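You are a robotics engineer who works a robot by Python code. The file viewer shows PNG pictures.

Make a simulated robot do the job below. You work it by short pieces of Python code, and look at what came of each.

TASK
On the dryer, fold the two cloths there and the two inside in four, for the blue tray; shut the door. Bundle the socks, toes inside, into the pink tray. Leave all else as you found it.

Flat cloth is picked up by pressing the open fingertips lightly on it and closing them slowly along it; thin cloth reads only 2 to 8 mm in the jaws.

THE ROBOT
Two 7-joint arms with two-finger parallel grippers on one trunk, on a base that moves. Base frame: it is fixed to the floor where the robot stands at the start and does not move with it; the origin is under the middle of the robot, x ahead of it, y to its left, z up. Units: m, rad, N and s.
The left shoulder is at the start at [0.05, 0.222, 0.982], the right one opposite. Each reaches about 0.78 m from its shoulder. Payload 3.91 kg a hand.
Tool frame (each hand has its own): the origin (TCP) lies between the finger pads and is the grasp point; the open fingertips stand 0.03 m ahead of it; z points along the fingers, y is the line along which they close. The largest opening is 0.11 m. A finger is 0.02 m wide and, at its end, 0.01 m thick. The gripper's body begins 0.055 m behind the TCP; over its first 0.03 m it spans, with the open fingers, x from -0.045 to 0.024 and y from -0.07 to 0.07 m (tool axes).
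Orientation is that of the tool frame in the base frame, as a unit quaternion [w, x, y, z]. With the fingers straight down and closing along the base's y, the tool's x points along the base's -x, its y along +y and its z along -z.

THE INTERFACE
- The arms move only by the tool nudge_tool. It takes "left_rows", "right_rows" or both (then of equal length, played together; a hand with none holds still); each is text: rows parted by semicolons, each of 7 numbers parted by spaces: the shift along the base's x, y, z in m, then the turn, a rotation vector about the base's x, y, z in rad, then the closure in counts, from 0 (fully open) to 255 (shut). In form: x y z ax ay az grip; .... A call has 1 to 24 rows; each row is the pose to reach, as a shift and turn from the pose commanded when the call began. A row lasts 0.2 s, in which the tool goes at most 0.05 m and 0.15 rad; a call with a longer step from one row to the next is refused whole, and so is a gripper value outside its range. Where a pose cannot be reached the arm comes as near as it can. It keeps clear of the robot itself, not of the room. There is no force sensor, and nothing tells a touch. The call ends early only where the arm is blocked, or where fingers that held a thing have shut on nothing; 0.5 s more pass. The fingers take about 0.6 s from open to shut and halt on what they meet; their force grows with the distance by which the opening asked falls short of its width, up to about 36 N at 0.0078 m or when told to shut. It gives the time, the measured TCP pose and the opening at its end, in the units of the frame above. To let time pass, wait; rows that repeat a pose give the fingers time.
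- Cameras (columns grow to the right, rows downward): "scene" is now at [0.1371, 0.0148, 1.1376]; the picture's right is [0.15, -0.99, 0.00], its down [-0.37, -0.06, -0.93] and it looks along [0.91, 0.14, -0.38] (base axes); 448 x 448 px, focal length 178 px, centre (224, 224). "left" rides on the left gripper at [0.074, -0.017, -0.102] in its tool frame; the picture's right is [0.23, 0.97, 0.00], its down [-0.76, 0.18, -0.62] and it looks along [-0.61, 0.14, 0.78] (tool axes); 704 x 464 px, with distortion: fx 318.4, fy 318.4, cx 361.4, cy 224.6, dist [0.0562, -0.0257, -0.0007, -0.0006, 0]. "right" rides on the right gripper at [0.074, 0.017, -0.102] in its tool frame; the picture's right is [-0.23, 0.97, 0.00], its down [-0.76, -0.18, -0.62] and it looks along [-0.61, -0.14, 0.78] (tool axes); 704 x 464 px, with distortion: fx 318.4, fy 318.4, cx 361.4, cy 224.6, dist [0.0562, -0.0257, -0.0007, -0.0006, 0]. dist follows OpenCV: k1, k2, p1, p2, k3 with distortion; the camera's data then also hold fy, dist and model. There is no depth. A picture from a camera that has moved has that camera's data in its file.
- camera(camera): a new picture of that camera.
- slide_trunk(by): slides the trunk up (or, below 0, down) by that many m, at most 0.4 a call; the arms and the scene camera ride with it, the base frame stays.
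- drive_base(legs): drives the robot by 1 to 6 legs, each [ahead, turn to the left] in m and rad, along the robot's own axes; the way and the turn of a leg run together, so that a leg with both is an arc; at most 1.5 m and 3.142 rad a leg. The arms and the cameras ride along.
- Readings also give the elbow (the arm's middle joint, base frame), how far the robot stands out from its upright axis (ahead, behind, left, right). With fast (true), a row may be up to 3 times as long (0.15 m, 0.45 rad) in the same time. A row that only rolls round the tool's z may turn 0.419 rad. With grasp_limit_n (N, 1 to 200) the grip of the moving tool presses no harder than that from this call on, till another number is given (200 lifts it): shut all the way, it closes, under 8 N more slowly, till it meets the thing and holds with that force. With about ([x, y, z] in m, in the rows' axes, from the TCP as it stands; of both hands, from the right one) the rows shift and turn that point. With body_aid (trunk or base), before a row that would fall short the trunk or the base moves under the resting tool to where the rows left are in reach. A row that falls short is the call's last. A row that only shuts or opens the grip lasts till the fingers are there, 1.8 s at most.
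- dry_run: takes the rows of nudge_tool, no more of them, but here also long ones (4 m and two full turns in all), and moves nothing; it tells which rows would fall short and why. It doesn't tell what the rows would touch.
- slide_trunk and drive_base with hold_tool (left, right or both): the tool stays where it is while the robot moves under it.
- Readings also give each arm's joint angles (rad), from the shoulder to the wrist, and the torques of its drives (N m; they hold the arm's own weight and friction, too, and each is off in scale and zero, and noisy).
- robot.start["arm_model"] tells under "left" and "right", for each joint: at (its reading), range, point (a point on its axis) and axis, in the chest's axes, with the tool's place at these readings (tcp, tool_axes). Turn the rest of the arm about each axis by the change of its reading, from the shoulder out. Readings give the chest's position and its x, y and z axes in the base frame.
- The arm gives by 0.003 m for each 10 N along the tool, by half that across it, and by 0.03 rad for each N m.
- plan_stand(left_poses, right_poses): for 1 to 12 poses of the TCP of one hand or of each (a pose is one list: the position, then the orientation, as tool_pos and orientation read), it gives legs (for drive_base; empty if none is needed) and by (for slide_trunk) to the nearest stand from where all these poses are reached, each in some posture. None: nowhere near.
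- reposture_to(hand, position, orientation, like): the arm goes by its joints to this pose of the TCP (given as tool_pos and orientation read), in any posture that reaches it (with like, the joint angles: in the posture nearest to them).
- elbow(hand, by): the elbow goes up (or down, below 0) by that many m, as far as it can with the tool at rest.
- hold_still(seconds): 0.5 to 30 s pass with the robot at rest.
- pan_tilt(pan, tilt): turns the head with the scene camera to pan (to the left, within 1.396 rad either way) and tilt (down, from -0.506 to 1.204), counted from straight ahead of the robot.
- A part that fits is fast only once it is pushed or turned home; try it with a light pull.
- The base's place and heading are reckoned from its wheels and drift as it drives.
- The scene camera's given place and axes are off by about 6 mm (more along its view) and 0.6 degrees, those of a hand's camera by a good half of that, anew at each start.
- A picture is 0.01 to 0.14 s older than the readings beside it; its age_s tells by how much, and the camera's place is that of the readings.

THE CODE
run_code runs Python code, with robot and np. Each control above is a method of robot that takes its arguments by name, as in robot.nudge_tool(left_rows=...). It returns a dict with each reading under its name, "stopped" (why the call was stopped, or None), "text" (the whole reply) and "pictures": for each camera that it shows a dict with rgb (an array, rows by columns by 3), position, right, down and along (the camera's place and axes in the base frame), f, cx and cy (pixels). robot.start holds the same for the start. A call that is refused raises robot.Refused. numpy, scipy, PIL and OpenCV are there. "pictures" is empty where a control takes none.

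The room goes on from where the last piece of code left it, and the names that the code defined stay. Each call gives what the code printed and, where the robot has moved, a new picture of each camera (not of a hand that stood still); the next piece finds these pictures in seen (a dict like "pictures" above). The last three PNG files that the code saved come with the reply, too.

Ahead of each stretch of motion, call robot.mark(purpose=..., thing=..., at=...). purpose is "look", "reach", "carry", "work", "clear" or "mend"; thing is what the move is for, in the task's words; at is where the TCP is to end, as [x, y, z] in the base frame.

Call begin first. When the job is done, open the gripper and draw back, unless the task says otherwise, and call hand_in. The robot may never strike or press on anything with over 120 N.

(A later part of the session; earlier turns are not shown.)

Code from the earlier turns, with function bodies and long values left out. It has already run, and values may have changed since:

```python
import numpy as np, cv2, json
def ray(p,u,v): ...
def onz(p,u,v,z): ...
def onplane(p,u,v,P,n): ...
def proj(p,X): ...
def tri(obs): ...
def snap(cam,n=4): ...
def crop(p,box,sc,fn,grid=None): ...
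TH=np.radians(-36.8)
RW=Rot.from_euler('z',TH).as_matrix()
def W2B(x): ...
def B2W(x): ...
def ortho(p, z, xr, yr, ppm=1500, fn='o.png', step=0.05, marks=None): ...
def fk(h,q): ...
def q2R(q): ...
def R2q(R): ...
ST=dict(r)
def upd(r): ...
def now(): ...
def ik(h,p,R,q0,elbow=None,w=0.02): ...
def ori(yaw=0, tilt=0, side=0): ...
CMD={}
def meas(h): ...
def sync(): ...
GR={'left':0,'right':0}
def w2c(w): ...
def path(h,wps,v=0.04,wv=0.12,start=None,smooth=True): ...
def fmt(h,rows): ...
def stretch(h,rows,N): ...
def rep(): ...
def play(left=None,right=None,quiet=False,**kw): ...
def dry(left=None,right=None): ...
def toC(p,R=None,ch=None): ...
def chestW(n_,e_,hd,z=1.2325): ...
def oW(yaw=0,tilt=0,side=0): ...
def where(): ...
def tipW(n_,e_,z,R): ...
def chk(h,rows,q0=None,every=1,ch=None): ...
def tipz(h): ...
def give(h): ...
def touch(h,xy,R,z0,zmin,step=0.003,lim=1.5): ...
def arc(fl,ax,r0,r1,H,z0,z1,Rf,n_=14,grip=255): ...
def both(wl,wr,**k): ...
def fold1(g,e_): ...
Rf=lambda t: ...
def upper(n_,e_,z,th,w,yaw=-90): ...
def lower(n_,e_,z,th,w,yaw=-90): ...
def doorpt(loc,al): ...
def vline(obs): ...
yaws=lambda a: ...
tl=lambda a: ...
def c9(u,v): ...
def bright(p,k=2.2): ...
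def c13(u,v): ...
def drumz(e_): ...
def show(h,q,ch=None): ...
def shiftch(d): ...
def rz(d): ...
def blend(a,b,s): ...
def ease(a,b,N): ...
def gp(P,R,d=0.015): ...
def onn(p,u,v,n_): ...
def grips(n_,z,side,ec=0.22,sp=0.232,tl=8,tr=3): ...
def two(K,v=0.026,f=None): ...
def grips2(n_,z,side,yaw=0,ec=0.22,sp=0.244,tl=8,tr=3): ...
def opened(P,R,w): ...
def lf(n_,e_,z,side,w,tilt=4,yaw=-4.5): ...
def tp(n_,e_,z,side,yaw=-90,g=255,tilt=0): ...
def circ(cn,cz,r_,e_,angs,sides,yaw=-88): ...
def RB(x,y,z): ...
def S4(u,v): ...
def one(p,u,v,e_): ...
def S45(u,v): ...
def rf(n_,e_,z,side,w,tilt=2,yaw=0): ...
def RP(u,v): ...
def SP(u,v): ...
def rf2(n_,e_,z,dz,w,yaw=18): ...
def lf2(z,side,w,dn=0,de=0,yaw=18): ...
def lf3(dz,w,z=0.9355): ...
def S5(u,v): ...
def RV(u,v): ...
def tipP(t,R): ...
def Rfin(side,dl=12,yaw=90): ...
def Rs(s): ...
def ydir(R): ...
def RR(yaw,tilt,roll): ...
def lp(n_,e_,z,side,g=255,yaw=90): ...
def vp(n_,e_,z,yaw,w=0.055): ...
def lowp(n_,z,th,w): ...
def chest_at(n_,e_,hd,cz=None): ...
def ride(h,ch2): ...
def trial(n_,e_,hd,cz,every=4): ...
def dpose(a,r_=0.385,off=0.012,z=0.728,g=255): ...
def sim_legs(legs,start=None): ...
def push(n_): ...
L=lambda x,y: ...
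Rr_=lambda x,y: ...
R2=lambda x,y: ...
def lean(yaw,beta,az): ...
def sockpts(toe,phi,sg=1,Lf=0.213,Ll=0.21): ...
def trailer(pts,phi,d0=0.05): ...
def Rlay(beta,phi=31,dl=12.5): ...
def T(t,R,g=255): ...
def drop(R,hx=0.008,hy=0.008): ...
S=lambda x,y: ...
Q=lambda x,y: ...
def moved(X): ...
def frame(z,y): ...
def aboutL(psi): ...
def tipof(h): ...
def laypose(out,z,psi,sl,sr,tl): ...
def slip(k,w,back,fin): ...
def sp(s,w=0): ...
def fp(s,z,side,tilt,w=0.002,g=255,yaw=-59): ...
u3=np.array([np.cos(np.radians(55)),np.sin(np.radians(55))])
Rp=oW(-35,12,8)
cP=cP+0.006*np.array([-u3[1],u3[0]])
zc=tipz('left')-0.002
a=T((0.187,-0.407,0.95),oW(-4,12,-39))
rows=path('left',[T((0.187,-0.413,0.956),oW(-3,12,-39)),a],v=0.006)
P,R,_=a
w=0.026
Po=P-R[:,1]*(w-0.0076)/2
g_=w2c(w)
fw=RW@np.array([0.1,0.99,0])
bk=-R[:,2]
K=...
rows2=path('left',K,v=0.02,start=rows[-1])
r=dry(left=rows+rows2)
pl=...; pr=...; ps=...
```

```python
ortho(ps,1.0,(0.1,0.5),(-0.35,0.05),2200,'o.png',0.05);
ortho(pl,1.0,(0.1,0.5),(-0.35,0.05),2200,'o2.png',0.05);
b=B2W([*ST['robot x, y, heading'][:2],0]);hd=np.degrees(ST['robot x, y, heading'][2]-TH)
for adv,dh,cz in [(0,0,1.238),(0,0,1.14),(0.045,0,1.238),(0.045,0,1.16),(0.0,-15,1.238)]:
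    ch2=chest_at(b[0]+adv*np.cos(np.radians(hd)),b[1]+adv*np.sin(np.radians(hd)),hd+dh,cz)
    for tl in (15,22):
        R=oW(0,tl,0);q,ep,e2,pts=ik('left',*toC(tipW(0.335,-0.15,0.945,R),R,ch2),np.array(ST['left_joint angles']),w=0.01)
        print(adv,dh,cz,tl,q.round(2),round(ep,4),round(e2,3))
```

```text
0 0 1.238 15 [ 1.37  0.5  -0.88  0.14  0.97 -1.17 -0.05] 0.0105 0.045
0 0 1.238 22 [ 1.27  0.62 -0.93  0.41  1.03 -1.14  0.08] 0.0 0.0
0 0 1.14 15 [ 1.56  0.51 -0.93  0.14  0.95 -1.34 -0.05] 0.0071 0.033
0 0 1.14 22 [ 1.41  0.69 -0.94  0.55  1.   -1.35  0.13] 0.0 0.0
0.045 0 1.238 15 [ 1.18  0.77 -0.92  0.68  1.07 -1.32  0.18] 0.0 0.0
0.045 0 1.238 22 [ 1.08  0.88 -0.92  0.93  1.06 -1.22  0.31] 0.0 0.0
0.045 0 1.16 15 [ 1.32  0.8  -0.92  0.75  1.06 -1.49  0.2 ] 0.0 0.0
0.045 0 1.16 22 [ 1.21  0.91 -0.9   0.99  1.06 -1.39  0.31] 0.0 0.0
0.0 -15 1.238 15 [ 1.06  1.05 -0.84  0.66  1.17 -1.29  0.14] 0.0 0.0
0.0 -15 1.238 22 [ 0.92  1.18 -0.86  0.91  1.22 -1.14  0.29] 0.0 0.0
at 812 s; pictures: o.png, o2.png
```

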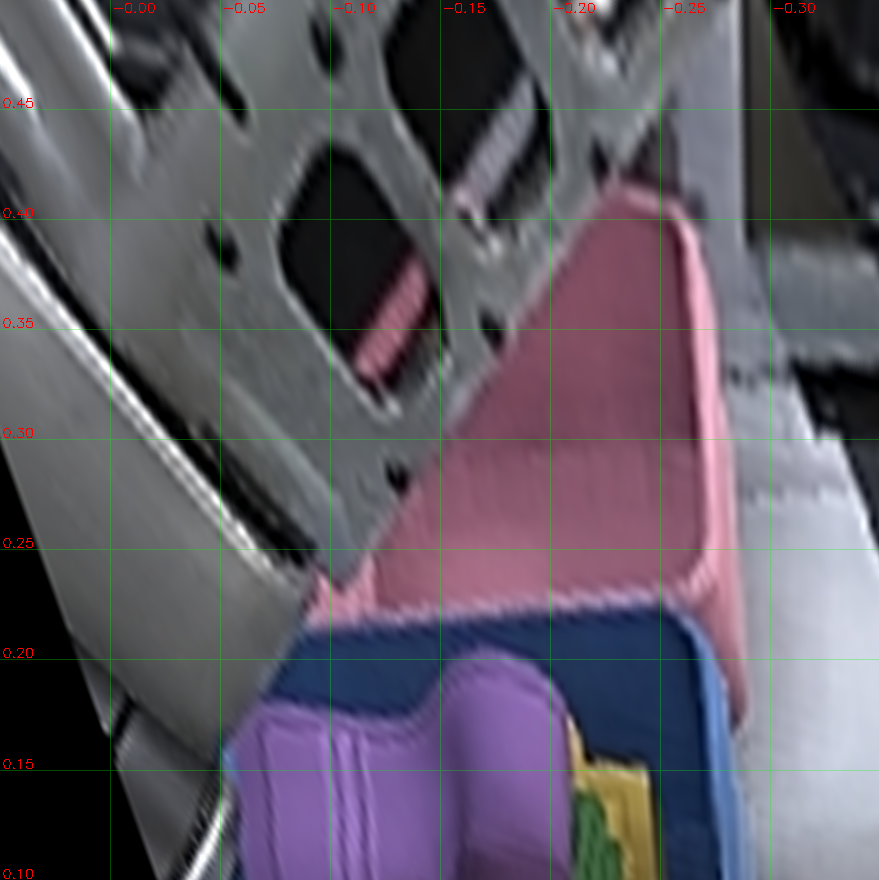

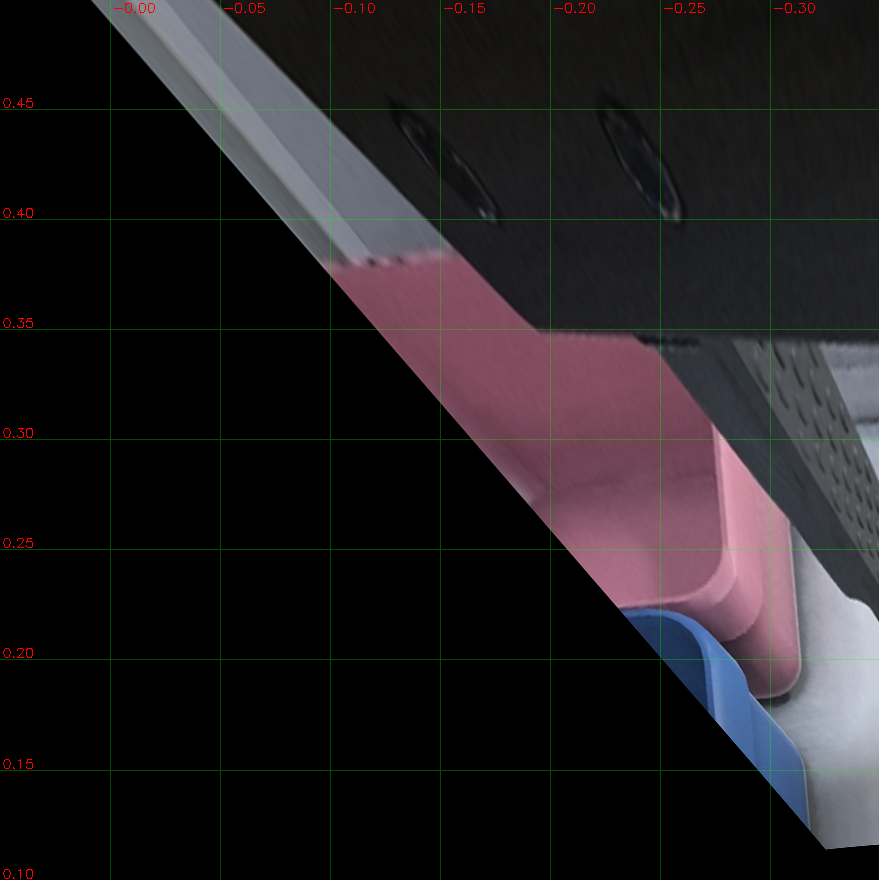

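```python
u4=np.array([np.cos(np.radians(66)),np.sin(np.radians(66))])
E4=np.array([0.157,-0.479]);cP=E4+0.022*u4
Rp=oW(-24,13,14)
rows=path('left',[T((*cP,0.995),Rp,w2c(0.062)),(*T((*cP,0.978),Rp,w2c(0.062)),0.015)],v=0.022)
robot.mark(purpose='reach',thing='sock bundle',at=[float(v) for v in T((*cP,0.94),Rp)[0]])
play(left=rows,quiet=True)
pl2=snap('left',4);crop(pl2,(200,0,560,280),2.8,'l0.png')
ortho(pl2,0.945,(0.08,0.28),(-0.56,-0.34),4000,'o2.png',0.02,marks=[cP-0.031*u4,cP+0.031*u4]);
```

```text
at 813 s; pictures: scene, left, l0.png, o2.png
```

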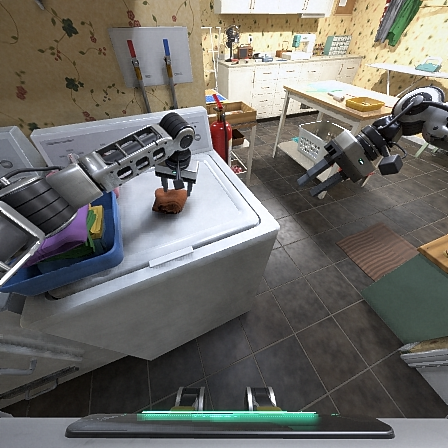

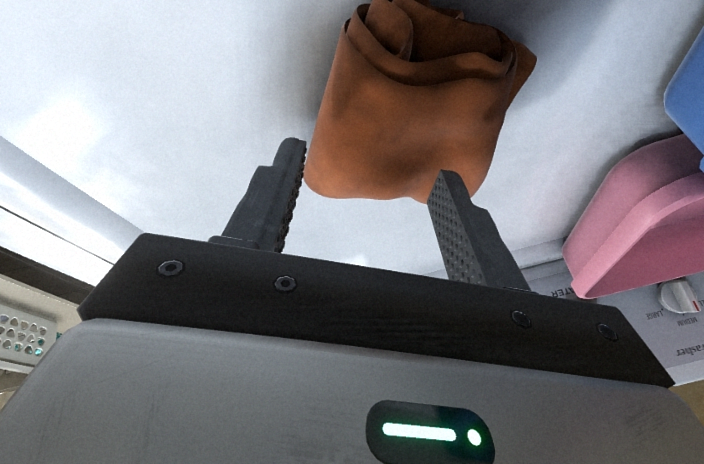

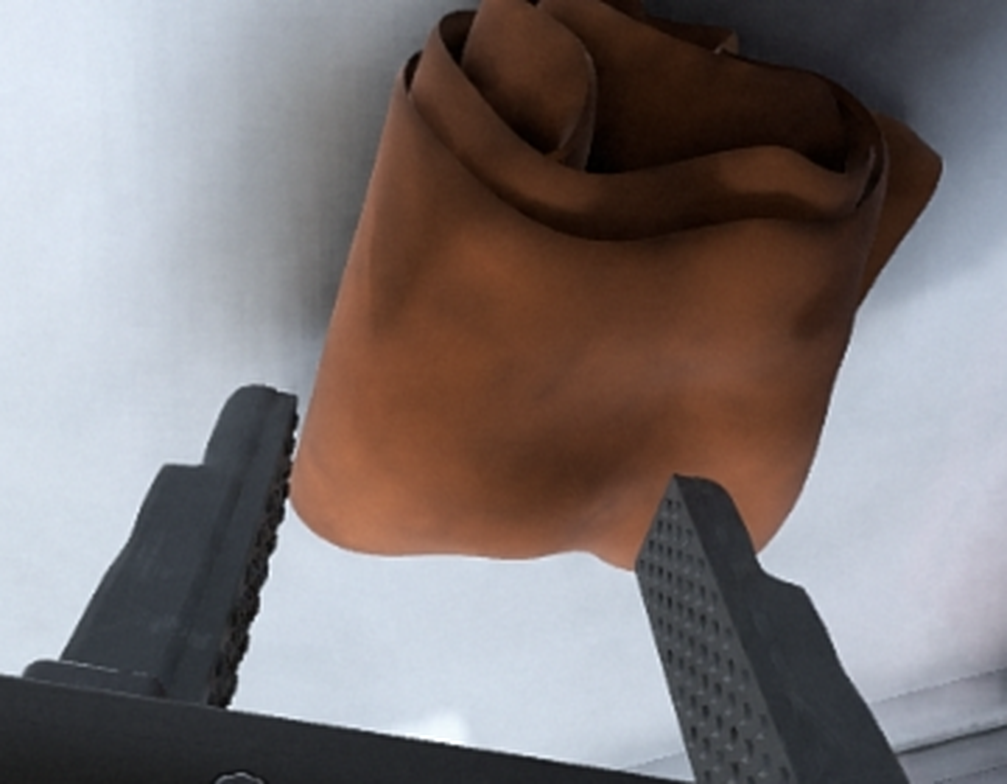

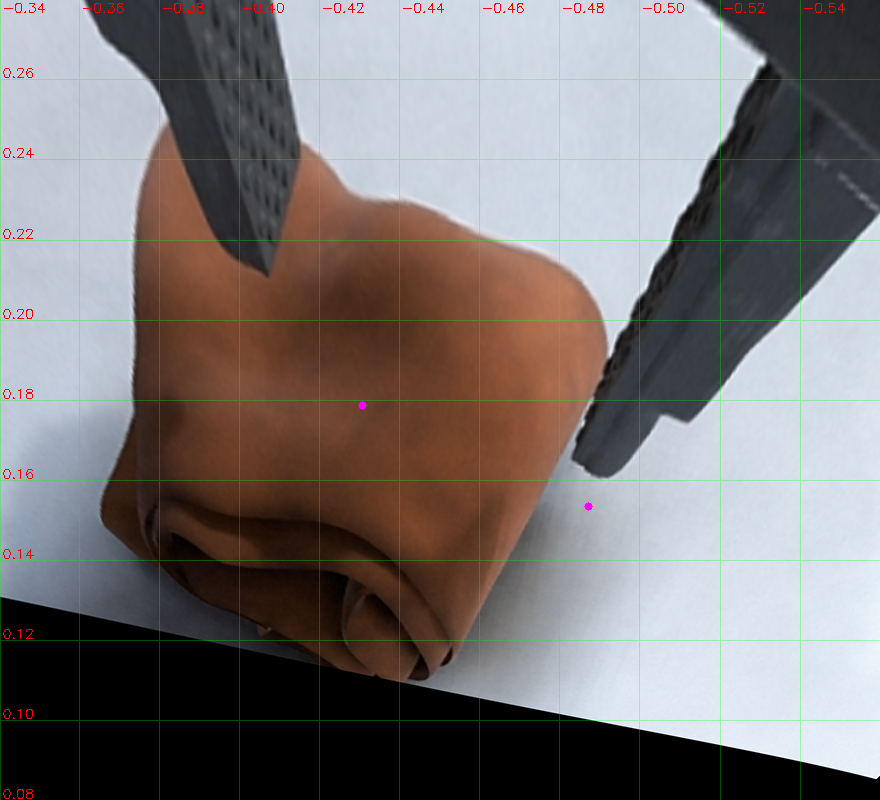

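```python
print(cP, GR, CMD.keys())
pl=snap('left',1); ps=snap('scene',1)
from PIL import Image
Image.fromarray(pl['rgb']).save('a.png'); Image.fromarray(ps['rgb']).resize((896,896)).save('b.png')
```

```text
[ 0.1659 -0.4589] {'left': 111.27272727272728, 'right': 139.0909090909091} dict_keys(['left', 'right'])
at 813 s; pictures: a.png, b.png
```

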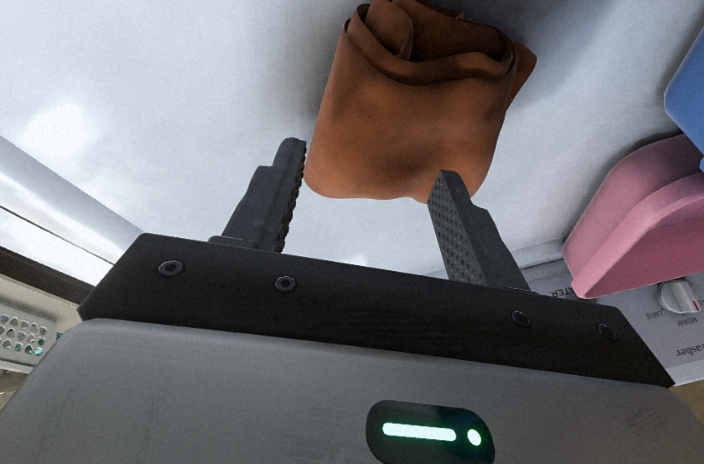

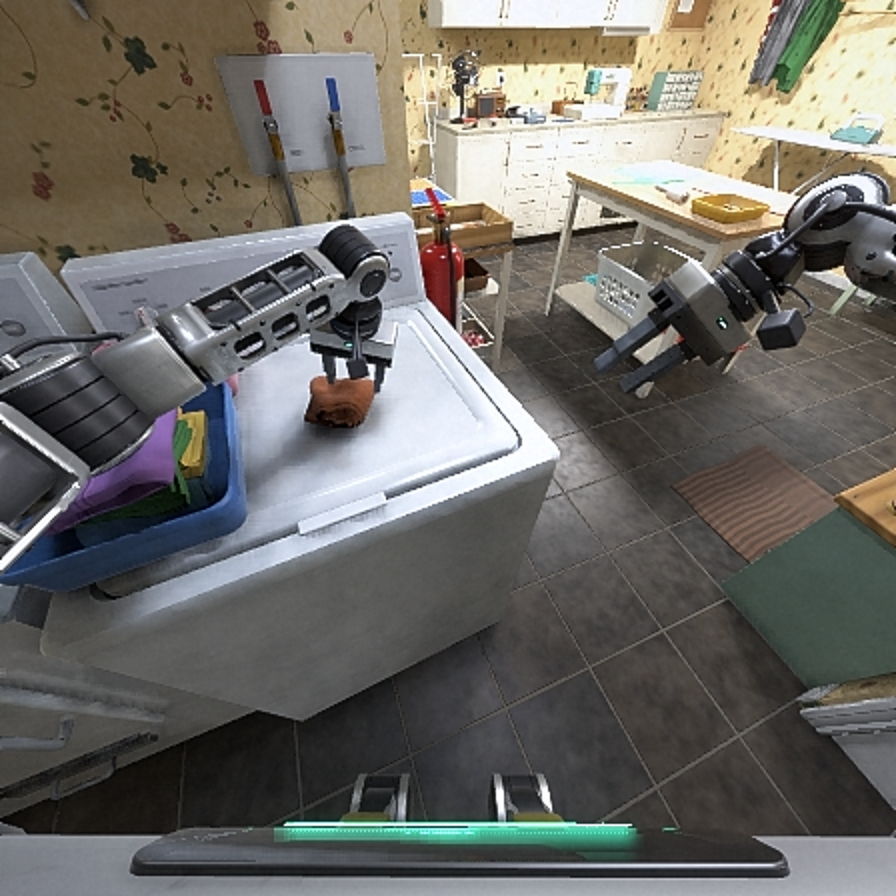

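```python
robot.mark(purpose='reach',thing='bundle of socks',at=list(map(float,tipW(*cP,0.94,Rp))))
zP=touch('left',cP,Rp,0.946,0.932,step=0.002,lim=1.6)
print(zP); rep()
pl=snap('left',2); Image.fromarray(pl['rgb']).save('a.png')
```

```text
cmd 0.9460 tip 0.9462 give 0.1 [14.47, -0.89, 4.73, 2.21, -0.45, -0.1, -0.05] [ 0.  -0.1 -0.1]
cmd 0.9440 tip 0.9444 give 0.3 [14.85, -1.06, 4.76, 2.04, -0.44, -0.1, -0.09] [ 0.  -0.1 -0.1]
cmd 0.9420 tip 0.9427 give 0.6 [14.28, -0.78, 4.62, 1.79, -0.48, -0.1, -0.07] [ 0.  -0.1 -0.1]
cmd 0.9400 tip 0.9408 give 0.7 [13.41, -0.88, 4.22, 1.7, -0.41, -0.15, -0.05] [ 0.  -0.1 -0.1]
cmd 0.9380 tip 0.9406 give 2.5 [11.24, 0.31, 3.48, 1.87, -0.22, -0.03, -0.06] [-0.1 -0.2 -0.1]
0.938
left W [ 0.1566 -0.4632  0.9689] err(mm) [-0.4 -0.3  2.5] rot [-0.1 -0.2 -0.1] w 0.0621 elb [-0.039 -0.235  1.138] 
   q [1.192, 0.318, -1.218, 1.18, 0.817, -1.621, 0.721] tau [11.24, 0.31, 3.48, 1.87, -0.22, -0.03, -0.06]
right W [-0.0599 -0.7801  1.0907] err(mm) [ 0.1 -0.1  0.7] rot [-0.1 -0.3 -0.1] w 0.0502 elb [-0.39  -0.918  1.221] 
   q [1.452, 1.011, -1.4, 1.532, -1.051, 1.299, -2.805] tau [7.93, 1.24, 5.27, 0.99, 0.45, -0.37, 0.13]
at 816 s; pictures: scene, left, a.png
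```

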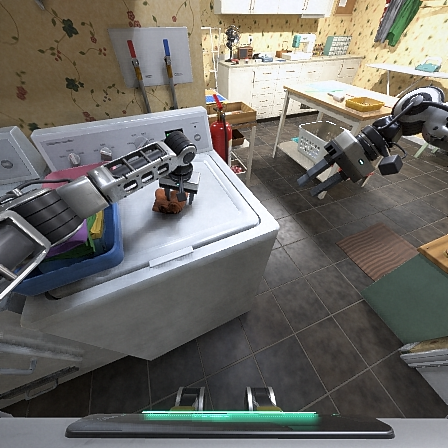

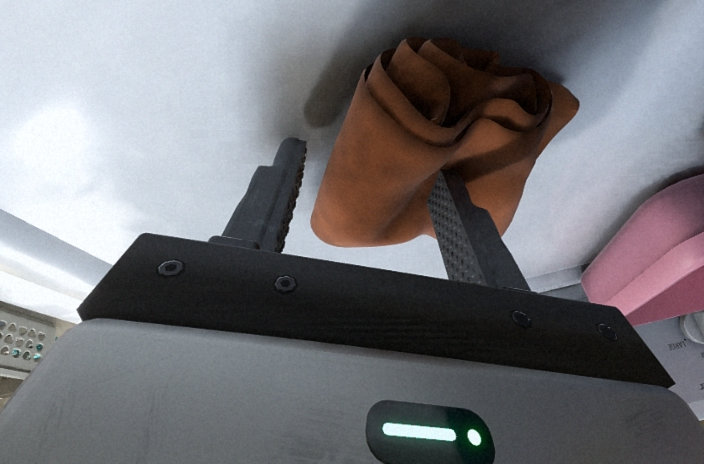

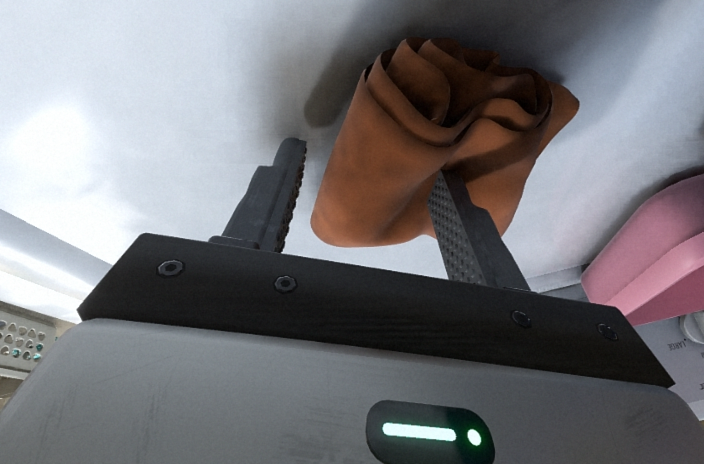

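```python
P,R=meas('left'); w=ST['left_width']
for s in (-1,1):
    for xx in (-0.01,0.01):
        for yy in (0,0.01):
            print(s,xx,yy,B2W(P+R@np.array([xx,s*(w/2+yy),0.03])).round(4))
print(RW.T@R)
ps=snap('scene',4); crop(ps,(130,150,230,250),9,'b.png')
crop(pl,(230,0,600,260),3,'a.png')
```

```text
-1 -0.01 0 [ 0.1638 -0.4914  0.9355]
-1 -0.01 0.01 [ 0.1603 -0.5005  0.9331]
-1 0.01 0 [ 0.146  -0.4835  0.9309]
-1 0.01 0.01 [ 0.1425 -0.4926  0.9286]
1 -0.01 0 [ 0.1853 -0.4351  0.9502]
1 -0.01 0.01 [ 0.1887 -0.426   0.9526]
1 0.01 0 [ 0.1675 -0.4271  0.9456]
1 0.01 0.01 [ 0.171 -0.418  0.948]
[[-0.8884  0.3463  0.3015]
 [ 0.3984  0.9078  0.1312]
 [-0.2283  0.2366 -0.9444]]
at 816 s; pictures: b.png, a.png
```

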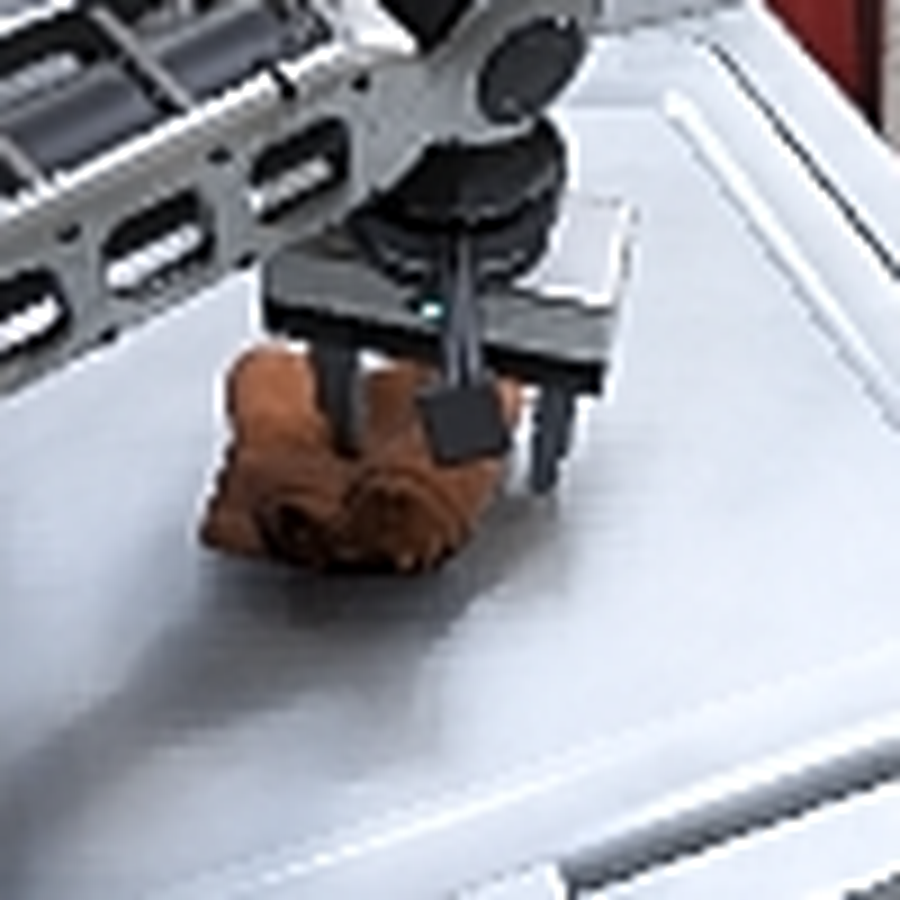

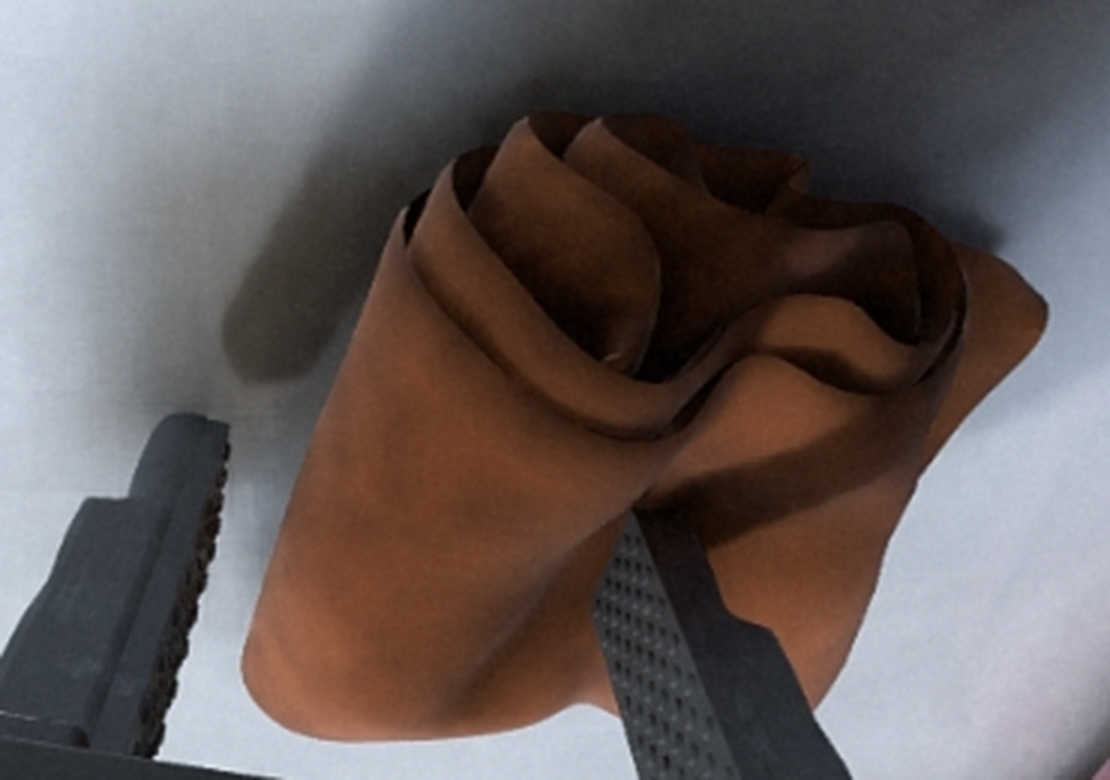

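```python
rows=[]
for w_ in np.linspace(0.062,0.0,12)[1:]:
    s_=min(27,np.degrees(np.arcsin(min(1,0.041*np.sin(np.radians(14))/(w_/2+0.01)))))
    R_=oW(-24,13,s_)
    rows.append((tipW(*cP,0.939,R_),R_,w2c(w_)))
rows.append(rows[-1])
chk('left',rows,every=4)
play(left=rows)
Rg=rows[-1][1]
pl=snap('left',2); Image.fromarray(pl['rgb']).save('a.png')
ps=snap('scene',4); crop(ps,(130,150,230,250),9,'b.png')
```

```text
0 [ 0.157 -0.463  0.967] [ 1.19  0.31 -1.23  1.17  0.81 -1.63  0.73] err 0.0000 0.000 elb [-0.04 -0.24  1.14]
4 [ 0.156 -0.466  0.966] [ 1.21  0.25 -1.28  1.11  0.75 -1.68  0.76] err 0.0000 0.000 elb [-0.04 -0.26  1.14]
8 [ 0.155 -0.469  0.965] [ 1.23  0.19 -1.33  1.05  0.7  -1.72  0.78] err 0.0000 0.000 elb [-0.04 -0.27  1.14]
11 [ 0.155 -0.469  0.965] [ 1.23  0.19 -1.33  1.05  0.7  -1.72  0.78] err 0.0000 0.000 elb [-0.04 -0.27  1.14]
STOPPED stopped in row 7 (left hand): the held thing left the tool; the commanded pose is now the measured one
clock: 818.4
left_tool_pos: [0.7377, -0.8564, 0.9681]
left_orientation: [0.214, 0.466, 0.845, 0.149]
left_width: 0.0235
left_joint angles: [1.23, 0.187, -1.328, 1.056, 0.695, -1.731, 0.778]
left_joint torques: [13.92, -0.88, 4.1, 1.65, -0.31, -0.15, -0.08]
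left_elbow: [0.696, -0.583, 1.144]
right_tool_pos: [0.3799, -0.9769, 1.0906]
right_orientation: [0.182, 0.4, 0.855, 0.275]
right_width: 0.0502
right_joint angles: [1.452, 1.011, -1.4, 1.532, -1.051, 1.299, -2.805]
right_joint torques: [8.04, 1.17, 5.22, 0.94, 0.46, -0.36, 0.15]
right_elbow: [0.033, -0.889, 1.221]
left joints allow a turn about the tool's z of: [3.84, -2.793]
trunk travel left (down, up): [-0.481, 0.002]
robot x, y, heading: [0.3009, -0.4464, -0.99]
stands out: [0.61, 0.29, 0.33, 0.53]
chest position: [0.2987, -0.4475, 1.2385]
chest axes: [[0.5474, -0.8369, 0.0002], [0.8369, 0.5474, 0.0001], [-0.0002, 0.0001, 1.0]]
head pan, tilt: [0.0, 0.852]
stopped in row 7 (left hand): the held thing left the tool; the commanded pose is now the measured one
left W [ 0.1546 -0.4693  0.9681] err(mm) [-0.3 -0.4  3.1] rot [ 0.4 -0.5  0. ] w 0.0235 elb [-0.043 -0.275  1.144] 
   q [1.23, 0.187, -1.328, 1.056, 0.695, -1.731, 0.778] tau [13.92, -0.88, 4.1, 1.65, -0.31, -0.15, -0.08]
right W [-0.0597 -0.7801  1.0906] err(mm) [ 0.3 -0.1  0.6] rot [-0.1 -0.3 -0.1] w 0.0502 elb [-0.39  -0.918  1.221] 
   q [1.452, 1.011, -1.4, 1.532, -1.051, 1.299, -2.805] tau [8.04, 1.17, 5.22, 0.94, 0.46, -0.36, 0.15]
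Traceback (most recent call last):
  File "code287", line 8, in <module>
    play(left=rows)
    ~~~~^^^^^^^^^^^
  File "code8", line 59, in play
    raise RuntimeError('stopped')
RuntimeError: stopped
at 818 s; pictures: scene, left
```

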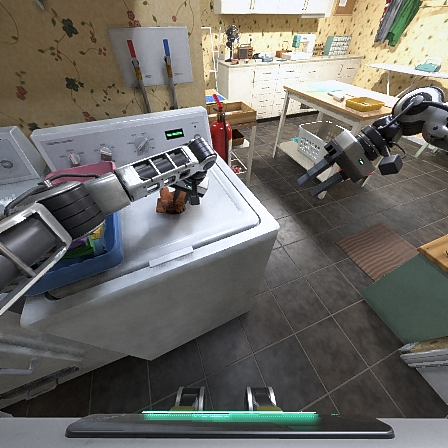

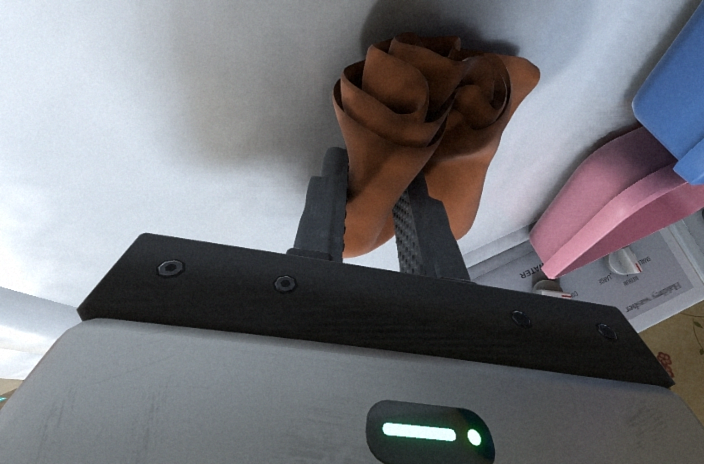

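```python
Rg=oW(-24,13,27)
Pg=tipW(*cP,0.9405,Rg)
GR['left']=w2c(0.0235)
rows=[(Pg,Rg,w2c(w_)) for w_ in (0.017,0.011,0.005,0,0)]
play(left=rows)
pl=snap('left',2); Image.fromarray(pl['rgb']).save('a.png')
ps=snap('scene',4); crop(ps,(130,110,230,250),7,'b.png')
```

```text
left W [ 0.155  -0.4686  0.9685] err(mm) [0.1 0.3 2. ] rot [-0.2 -0.2  0.1] w 0.0149 elb [-0.042 -0.274  1.144] 
   q [1.229, 0.192, -1.321, 1.061, 0.695, -1.728, 0.78] tau [11.56, -1.59, 3.93, 1.7, 0.17, 0.12, -0.12]
right W [-0.06   -0.7798  1.0908] err(mm) [-0.   0.2  0.8] rot [-0.1 -0.3 -0.1] w 0.0502 elb [-0.39  -0.918  1.221] 
   q [1.452, 1.011, -1.4, 1.532, -1.051, 1.299, -2.805] tau [8.14, 1.18, 5.24, 0.93, 0.45, -0.35, 0.15]
at 820 s; pictures: scene, left, a.png, b.png
```

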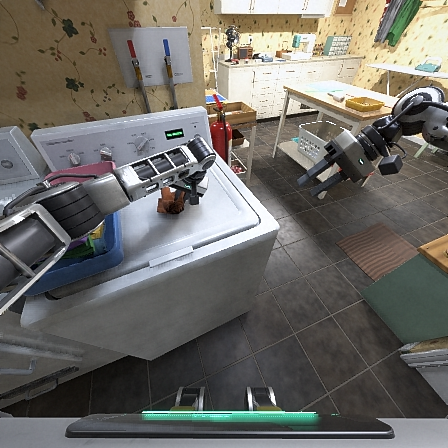

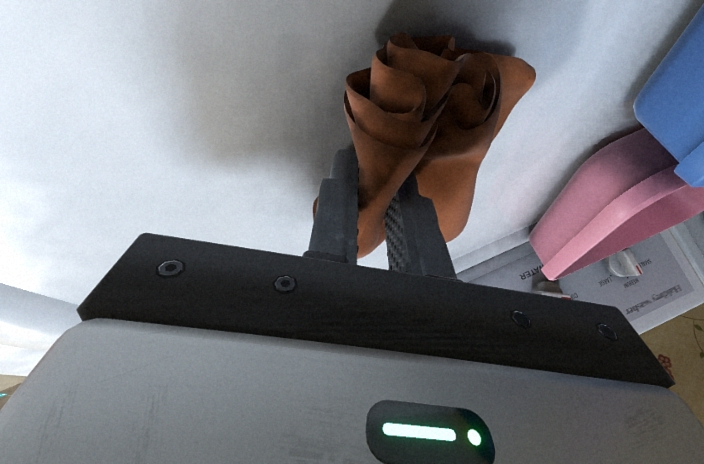

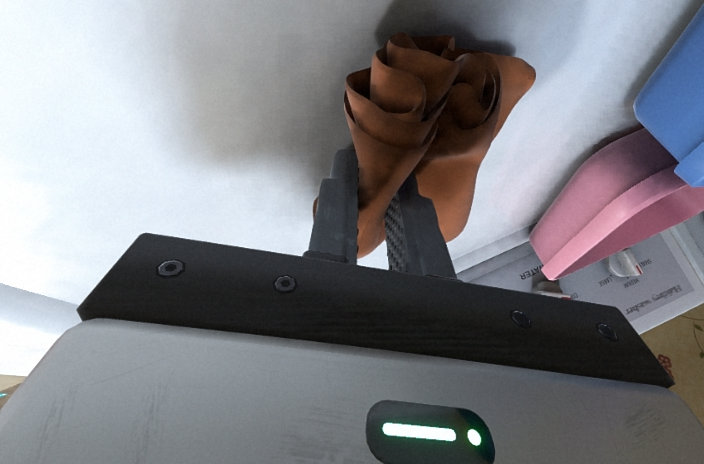

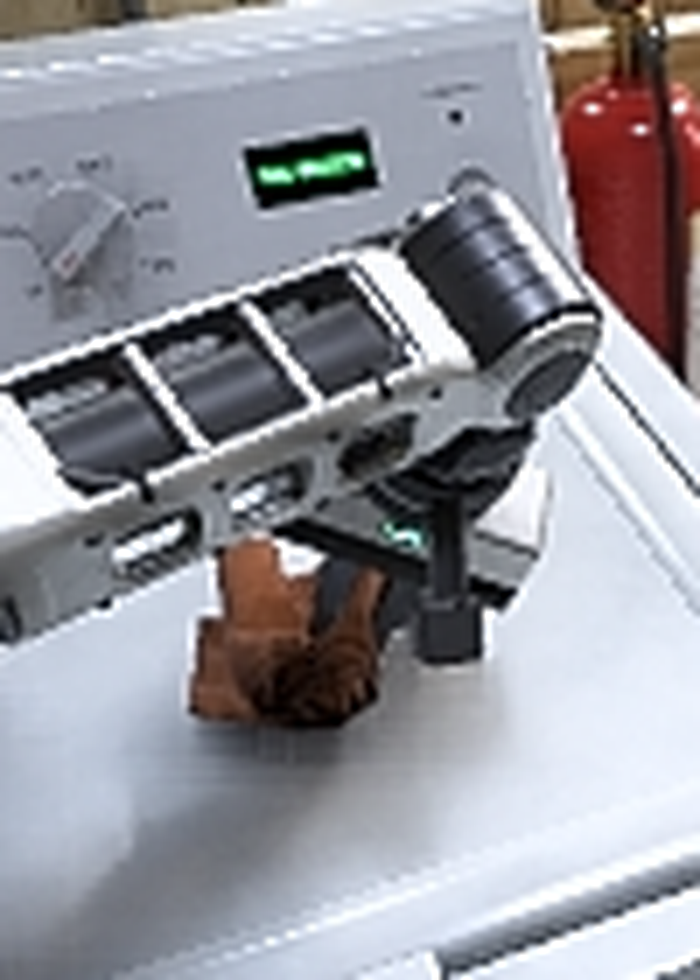

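```python
p0=robot.start['pictures']['scene']
Image.fromarray(p0['rgb']).resize((1120,1120),Image.BICUBIC).save('b.png')
wp=[T((0.168,-0.45,1.00),oW(-22,16,24))+(0.02,),T((0.18,-0.44,1.06),oW(-18,20,18))+(0.03,),T((0.27,-0.36,1.095),oW(-10,27,12)),T((0.33,-0.22,1.09),oW(0,28,10)),T((0.335,-0.14,1.075),oW(0,28,10))]
rowsC=path('left',wp,v=0.035)
q=chk('left',rowsC,every=2)
dry(left=rowsC)
wp2=[T((0.34,-0.125,1.02),oW(0,26,12))+(0.02,),T((0.34,-0.15,0.975),oW(0,24,18))+(0.02,),T((0.34,-0.175,0.948),oW(0,22,22))+(0.02,)]
rowsD=path('left',wp2,start=rowsC[-1])
chk('left',rowsD,q0=q,every=2)
dry(left=rowsC+rowsD)
```

```text
0 [ 0.155 -0.466  0.981] [ 1.24  0.22 -1.3   1.1   0.71 -1.75  0.79] err 0.0000 0.000 elb [-0.04 -0.27  1.15]
2 [ 0.156 -0.461  1.011] [ 1.27  0.26 -1.27  1.18  0.73 -1.79  0.8 ] err 0.0000 0.000 elb [-0.03 -0.25  1.16]
4 [ 0.16  -0.454  1.047] [ 1.31  0.31 -1.22  1.25  0.76 -1.83  0.81] err 0.0000 0.000 elb [-0.03 -0.24  1.17]
6 [ 0.168 -0.446  1.087] [ 1.36  0.35 -1.15  1.3   0.79 -1.85  0.82] err 0.0000 0.000 elb [-0.03 -0.23  1.19]
8 [ 0.212 -0.405  1.104] [ 1.38  0.44 -1.11  1.23  0.79 -1.75  0.75] err 0.0000 0.000 elb [-0.02 -0.2   1.2 ]
10 [ 0.256 -0.364  1.121] [ 1.41  0.5  -1.08  1.12  0.79 -1.64  0.67] err 0.0000 0.000 elb [-0.02 -0.19  1.21]
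12 [ 0.28  -0.308  1.119] [ 1.41  0.58 -1.06  1.05  0.79 -1.59  0.62] err 0.0000 0.000 elb [-0.03 -0.16  1.21]
14 [ 0.304 -0.253  1.117] [ 1.42  0.62 -1.04  0.93  0.8  -1.52  0.54] err 0.0000 0.000 elb [-0.03 -0.15  1.21]
16 [ 0.318 -0.199  1.111] [ 1.42  0.68 -1.02  0.84  0.81 -1.45  0.45] err 0.0000 0.000 elb [-0.03 -0.13  1.21]
18 [ 0.321 -0.145  1.101] [ 1.4   0.76 -1.    0.81  0.85 -1.39  0.35] err 0.0000 0.000 elb [-0.04 -0.11  1.21]
every row is in reach
0 [ 0.323 -0.141  1.083] [ 1.37  0.75 -1.01  0.77  0.84 -1.35  0.34] err 0.0000 0.000 elb [-0.04 -0.11  1.2 ]
2 [ 0.327 -0.131  1.046] [ 1.34  0.71 -1.03  0.66  0.83 -1.28  0.31] err 0.0000 0.000 elb [-0.04 -0.12  1.19]
4 [ 0.328 -0.15   1.016] [ 1.32  0.61 -1.07  0.56  0.77 -1.25  0.37] err 0.0000 0.000 elb [-0.03 -0.15  1.19]
6 [ 0.329 -0.173  0.987] [ 1.35  0.43 -1.12  0.29  0.72 -1.18  0.36] err 0.0000 0.000 elb [-0.03 -0.2   1.19]
7 [ 0.33  -0.186  0.974] [ 1.36  0.33 -1.12  0.14  0.69 -1.13  0.36] err 0.0036 0.015 elb [-0.03 -0.23  1.19]
left hand would fall short: row 24 (row 24: joint 4 at its end (1 is at the shoulder); short by 0.012 m and 0.017 rad; the last pose is in reach with the trunk moved by -0.05 m; with body_aid the robot looks for a place from which the rows are in reach)
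at 820 s; pictures: scene, b.png
```

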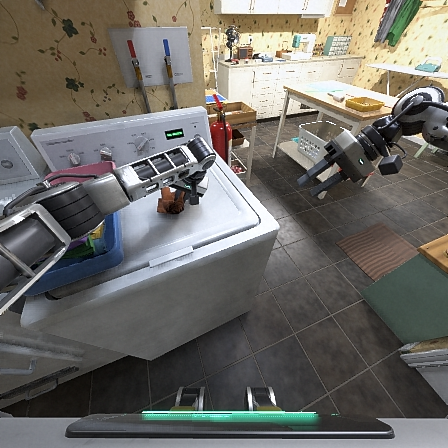

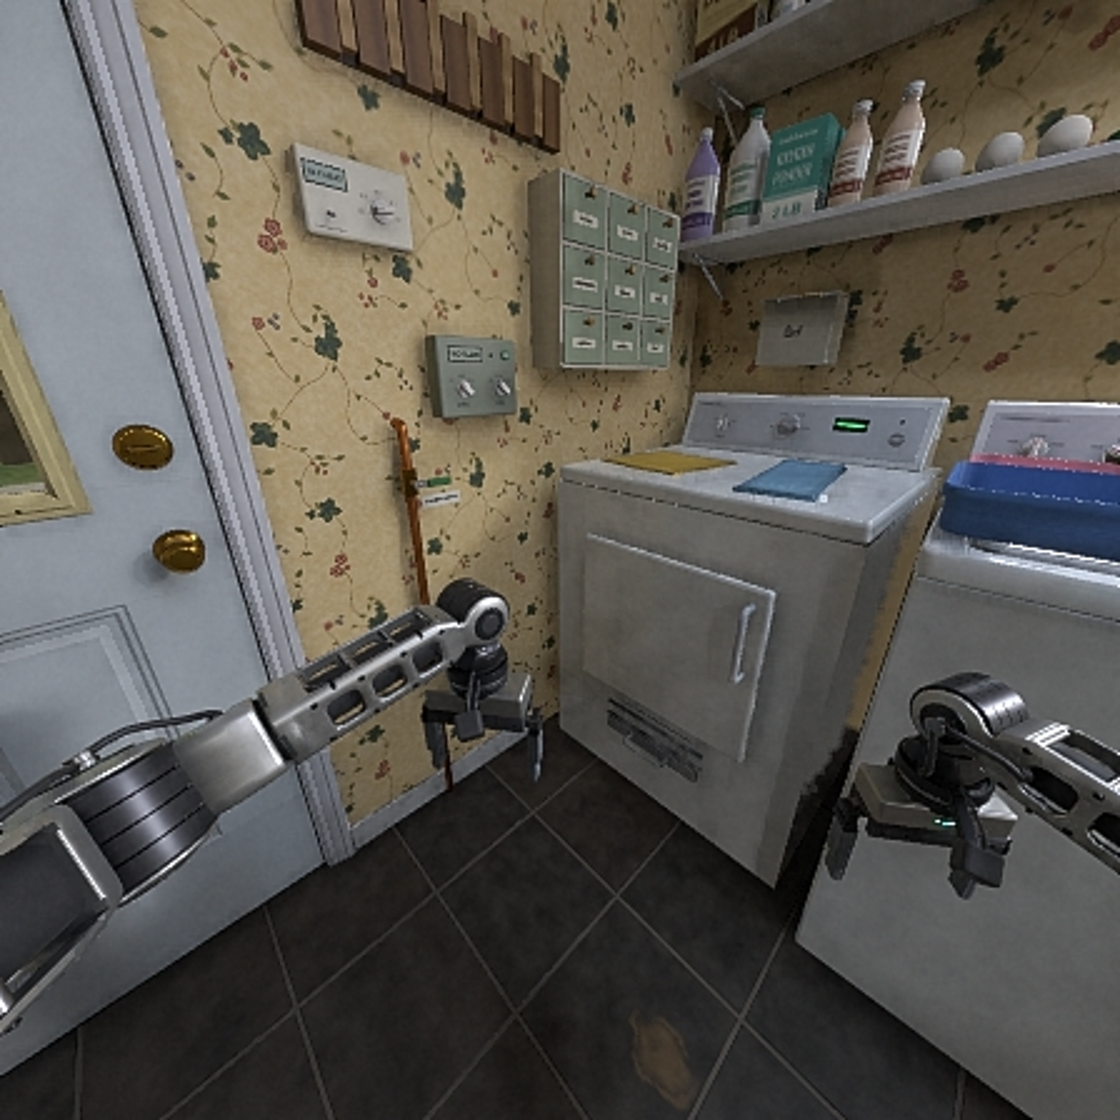

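```python
robot.mark(purpose='carry',thing='bundle of socks',at=list(map(float,tipW(0.335,-0.16,0.95,oW(0,22,20)))))
wp=[T((0.168,-0.452,0.975),oW(-23,14,26))+(0.012,),T((0.175,-0.443,1.02),oW(-20,18,22))+(0.02,),T((0.19,-0.43,1.065),oW(-17,21,17))+(0.02,)]
play(left=path('left',wp))
pl=snap('left',2); Image.fromarray(pl['rgb']).save('a.png')
ps=snap('scene',4); crop(ps,(110,110,230,230),8,'b.png')
```

```text
left W [ 0.178  -0.4347  1.0908] err(mm) [ 0.4  0.7 -1. ] rot [0.1 0.  0.2] w 0.014 elb [-0.024 -0.219  1.189] 
   q [1.363, 0.386, -1.147, 1.293, 0.799, -1.822, 0.812] tau [16.49, -1.31, 5.26, 2.01, -0.59, -0.06, -0.13]
right W [-0.0596 -0.7799  1.0908] err(mm) [0.4 0.1 0.8] rot [-0.1 -0.3 -0.1] w 0.0502 elb [-0.39  -0.918  1.222] 
   q [1.45, 1.011, -1.401, 1.532, -1.051, 1.299, -2.806] tau [7.71, 1.21, 5.09, 0.95, 0.41, -0.44, 0.13]
at 824 s; pictures: scene, left, a.png, b.png
```

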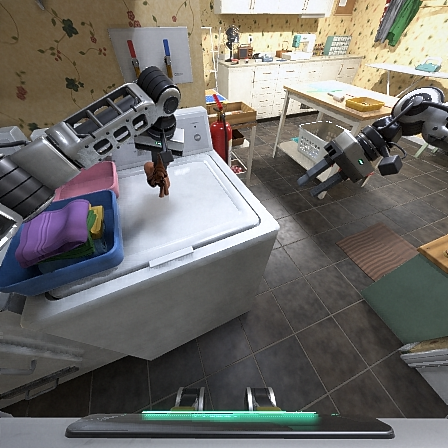

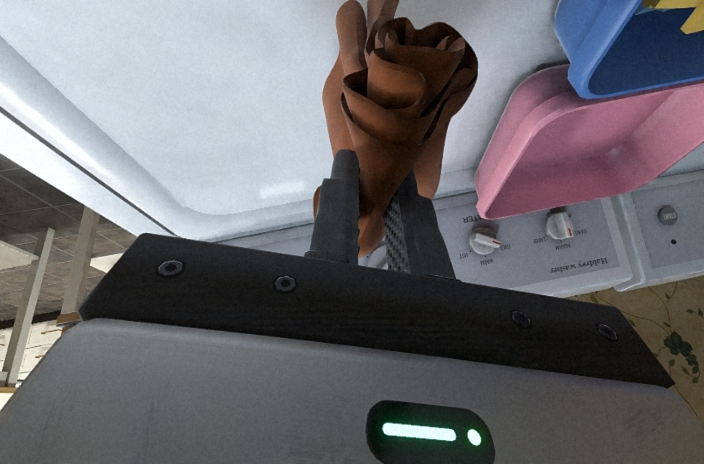

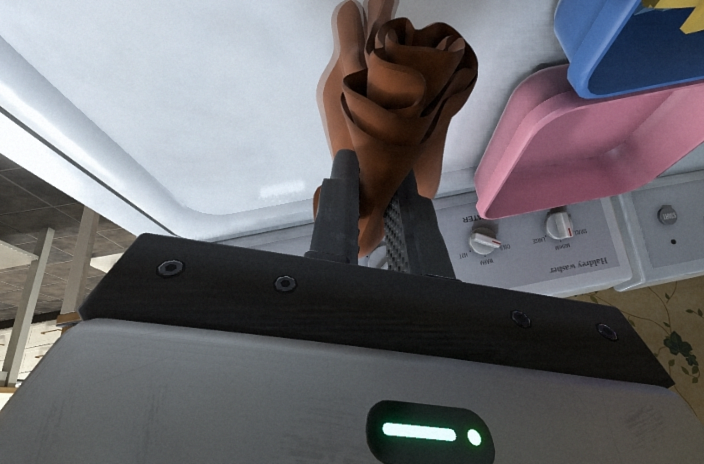

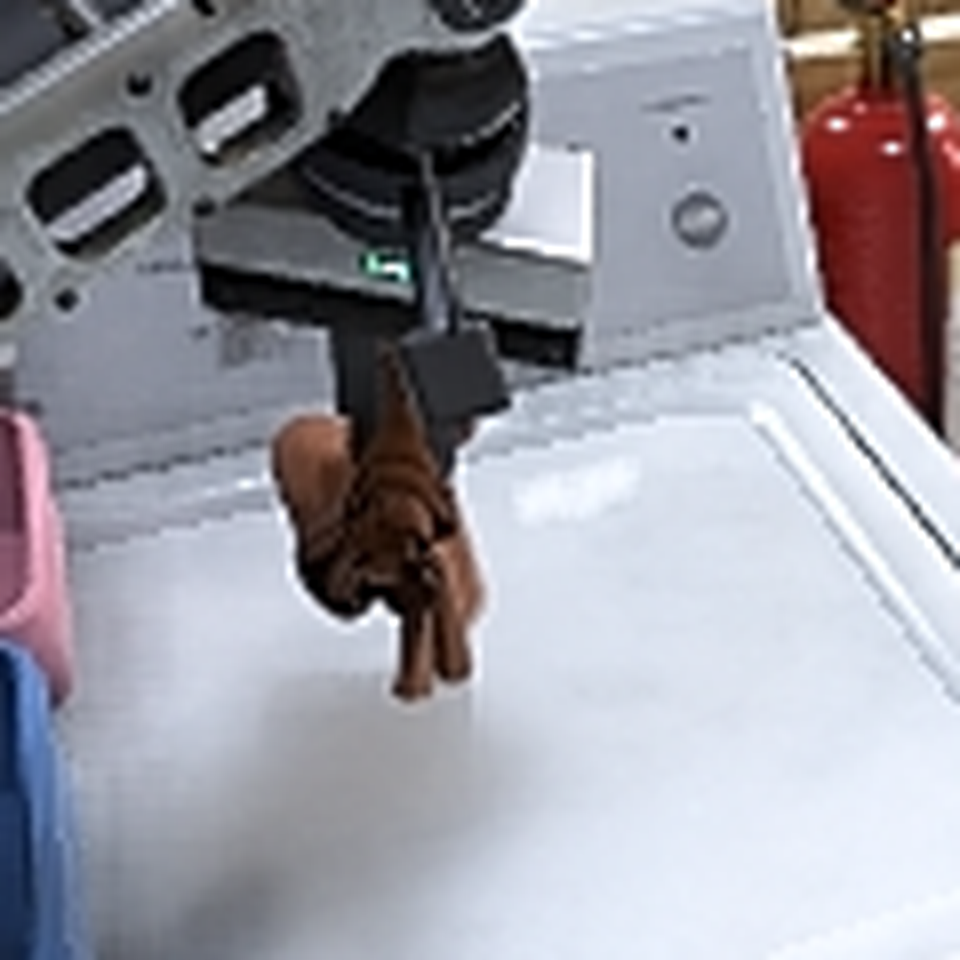

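```python
pl=snap('left',3); ps=snap('scene',4)
crop(pl,(300,0,704,260),2.6,'a.png')
ortho(pl,0.98,(0.1,0.55),(-0.45,0.0),1800,'b.png')
ortho(ps,0.98,(0.1,0.55),(-0.45,0.0),1800,'c.png')
```

```text
at 825 s; pictures: a.png, b.png, c.png
```

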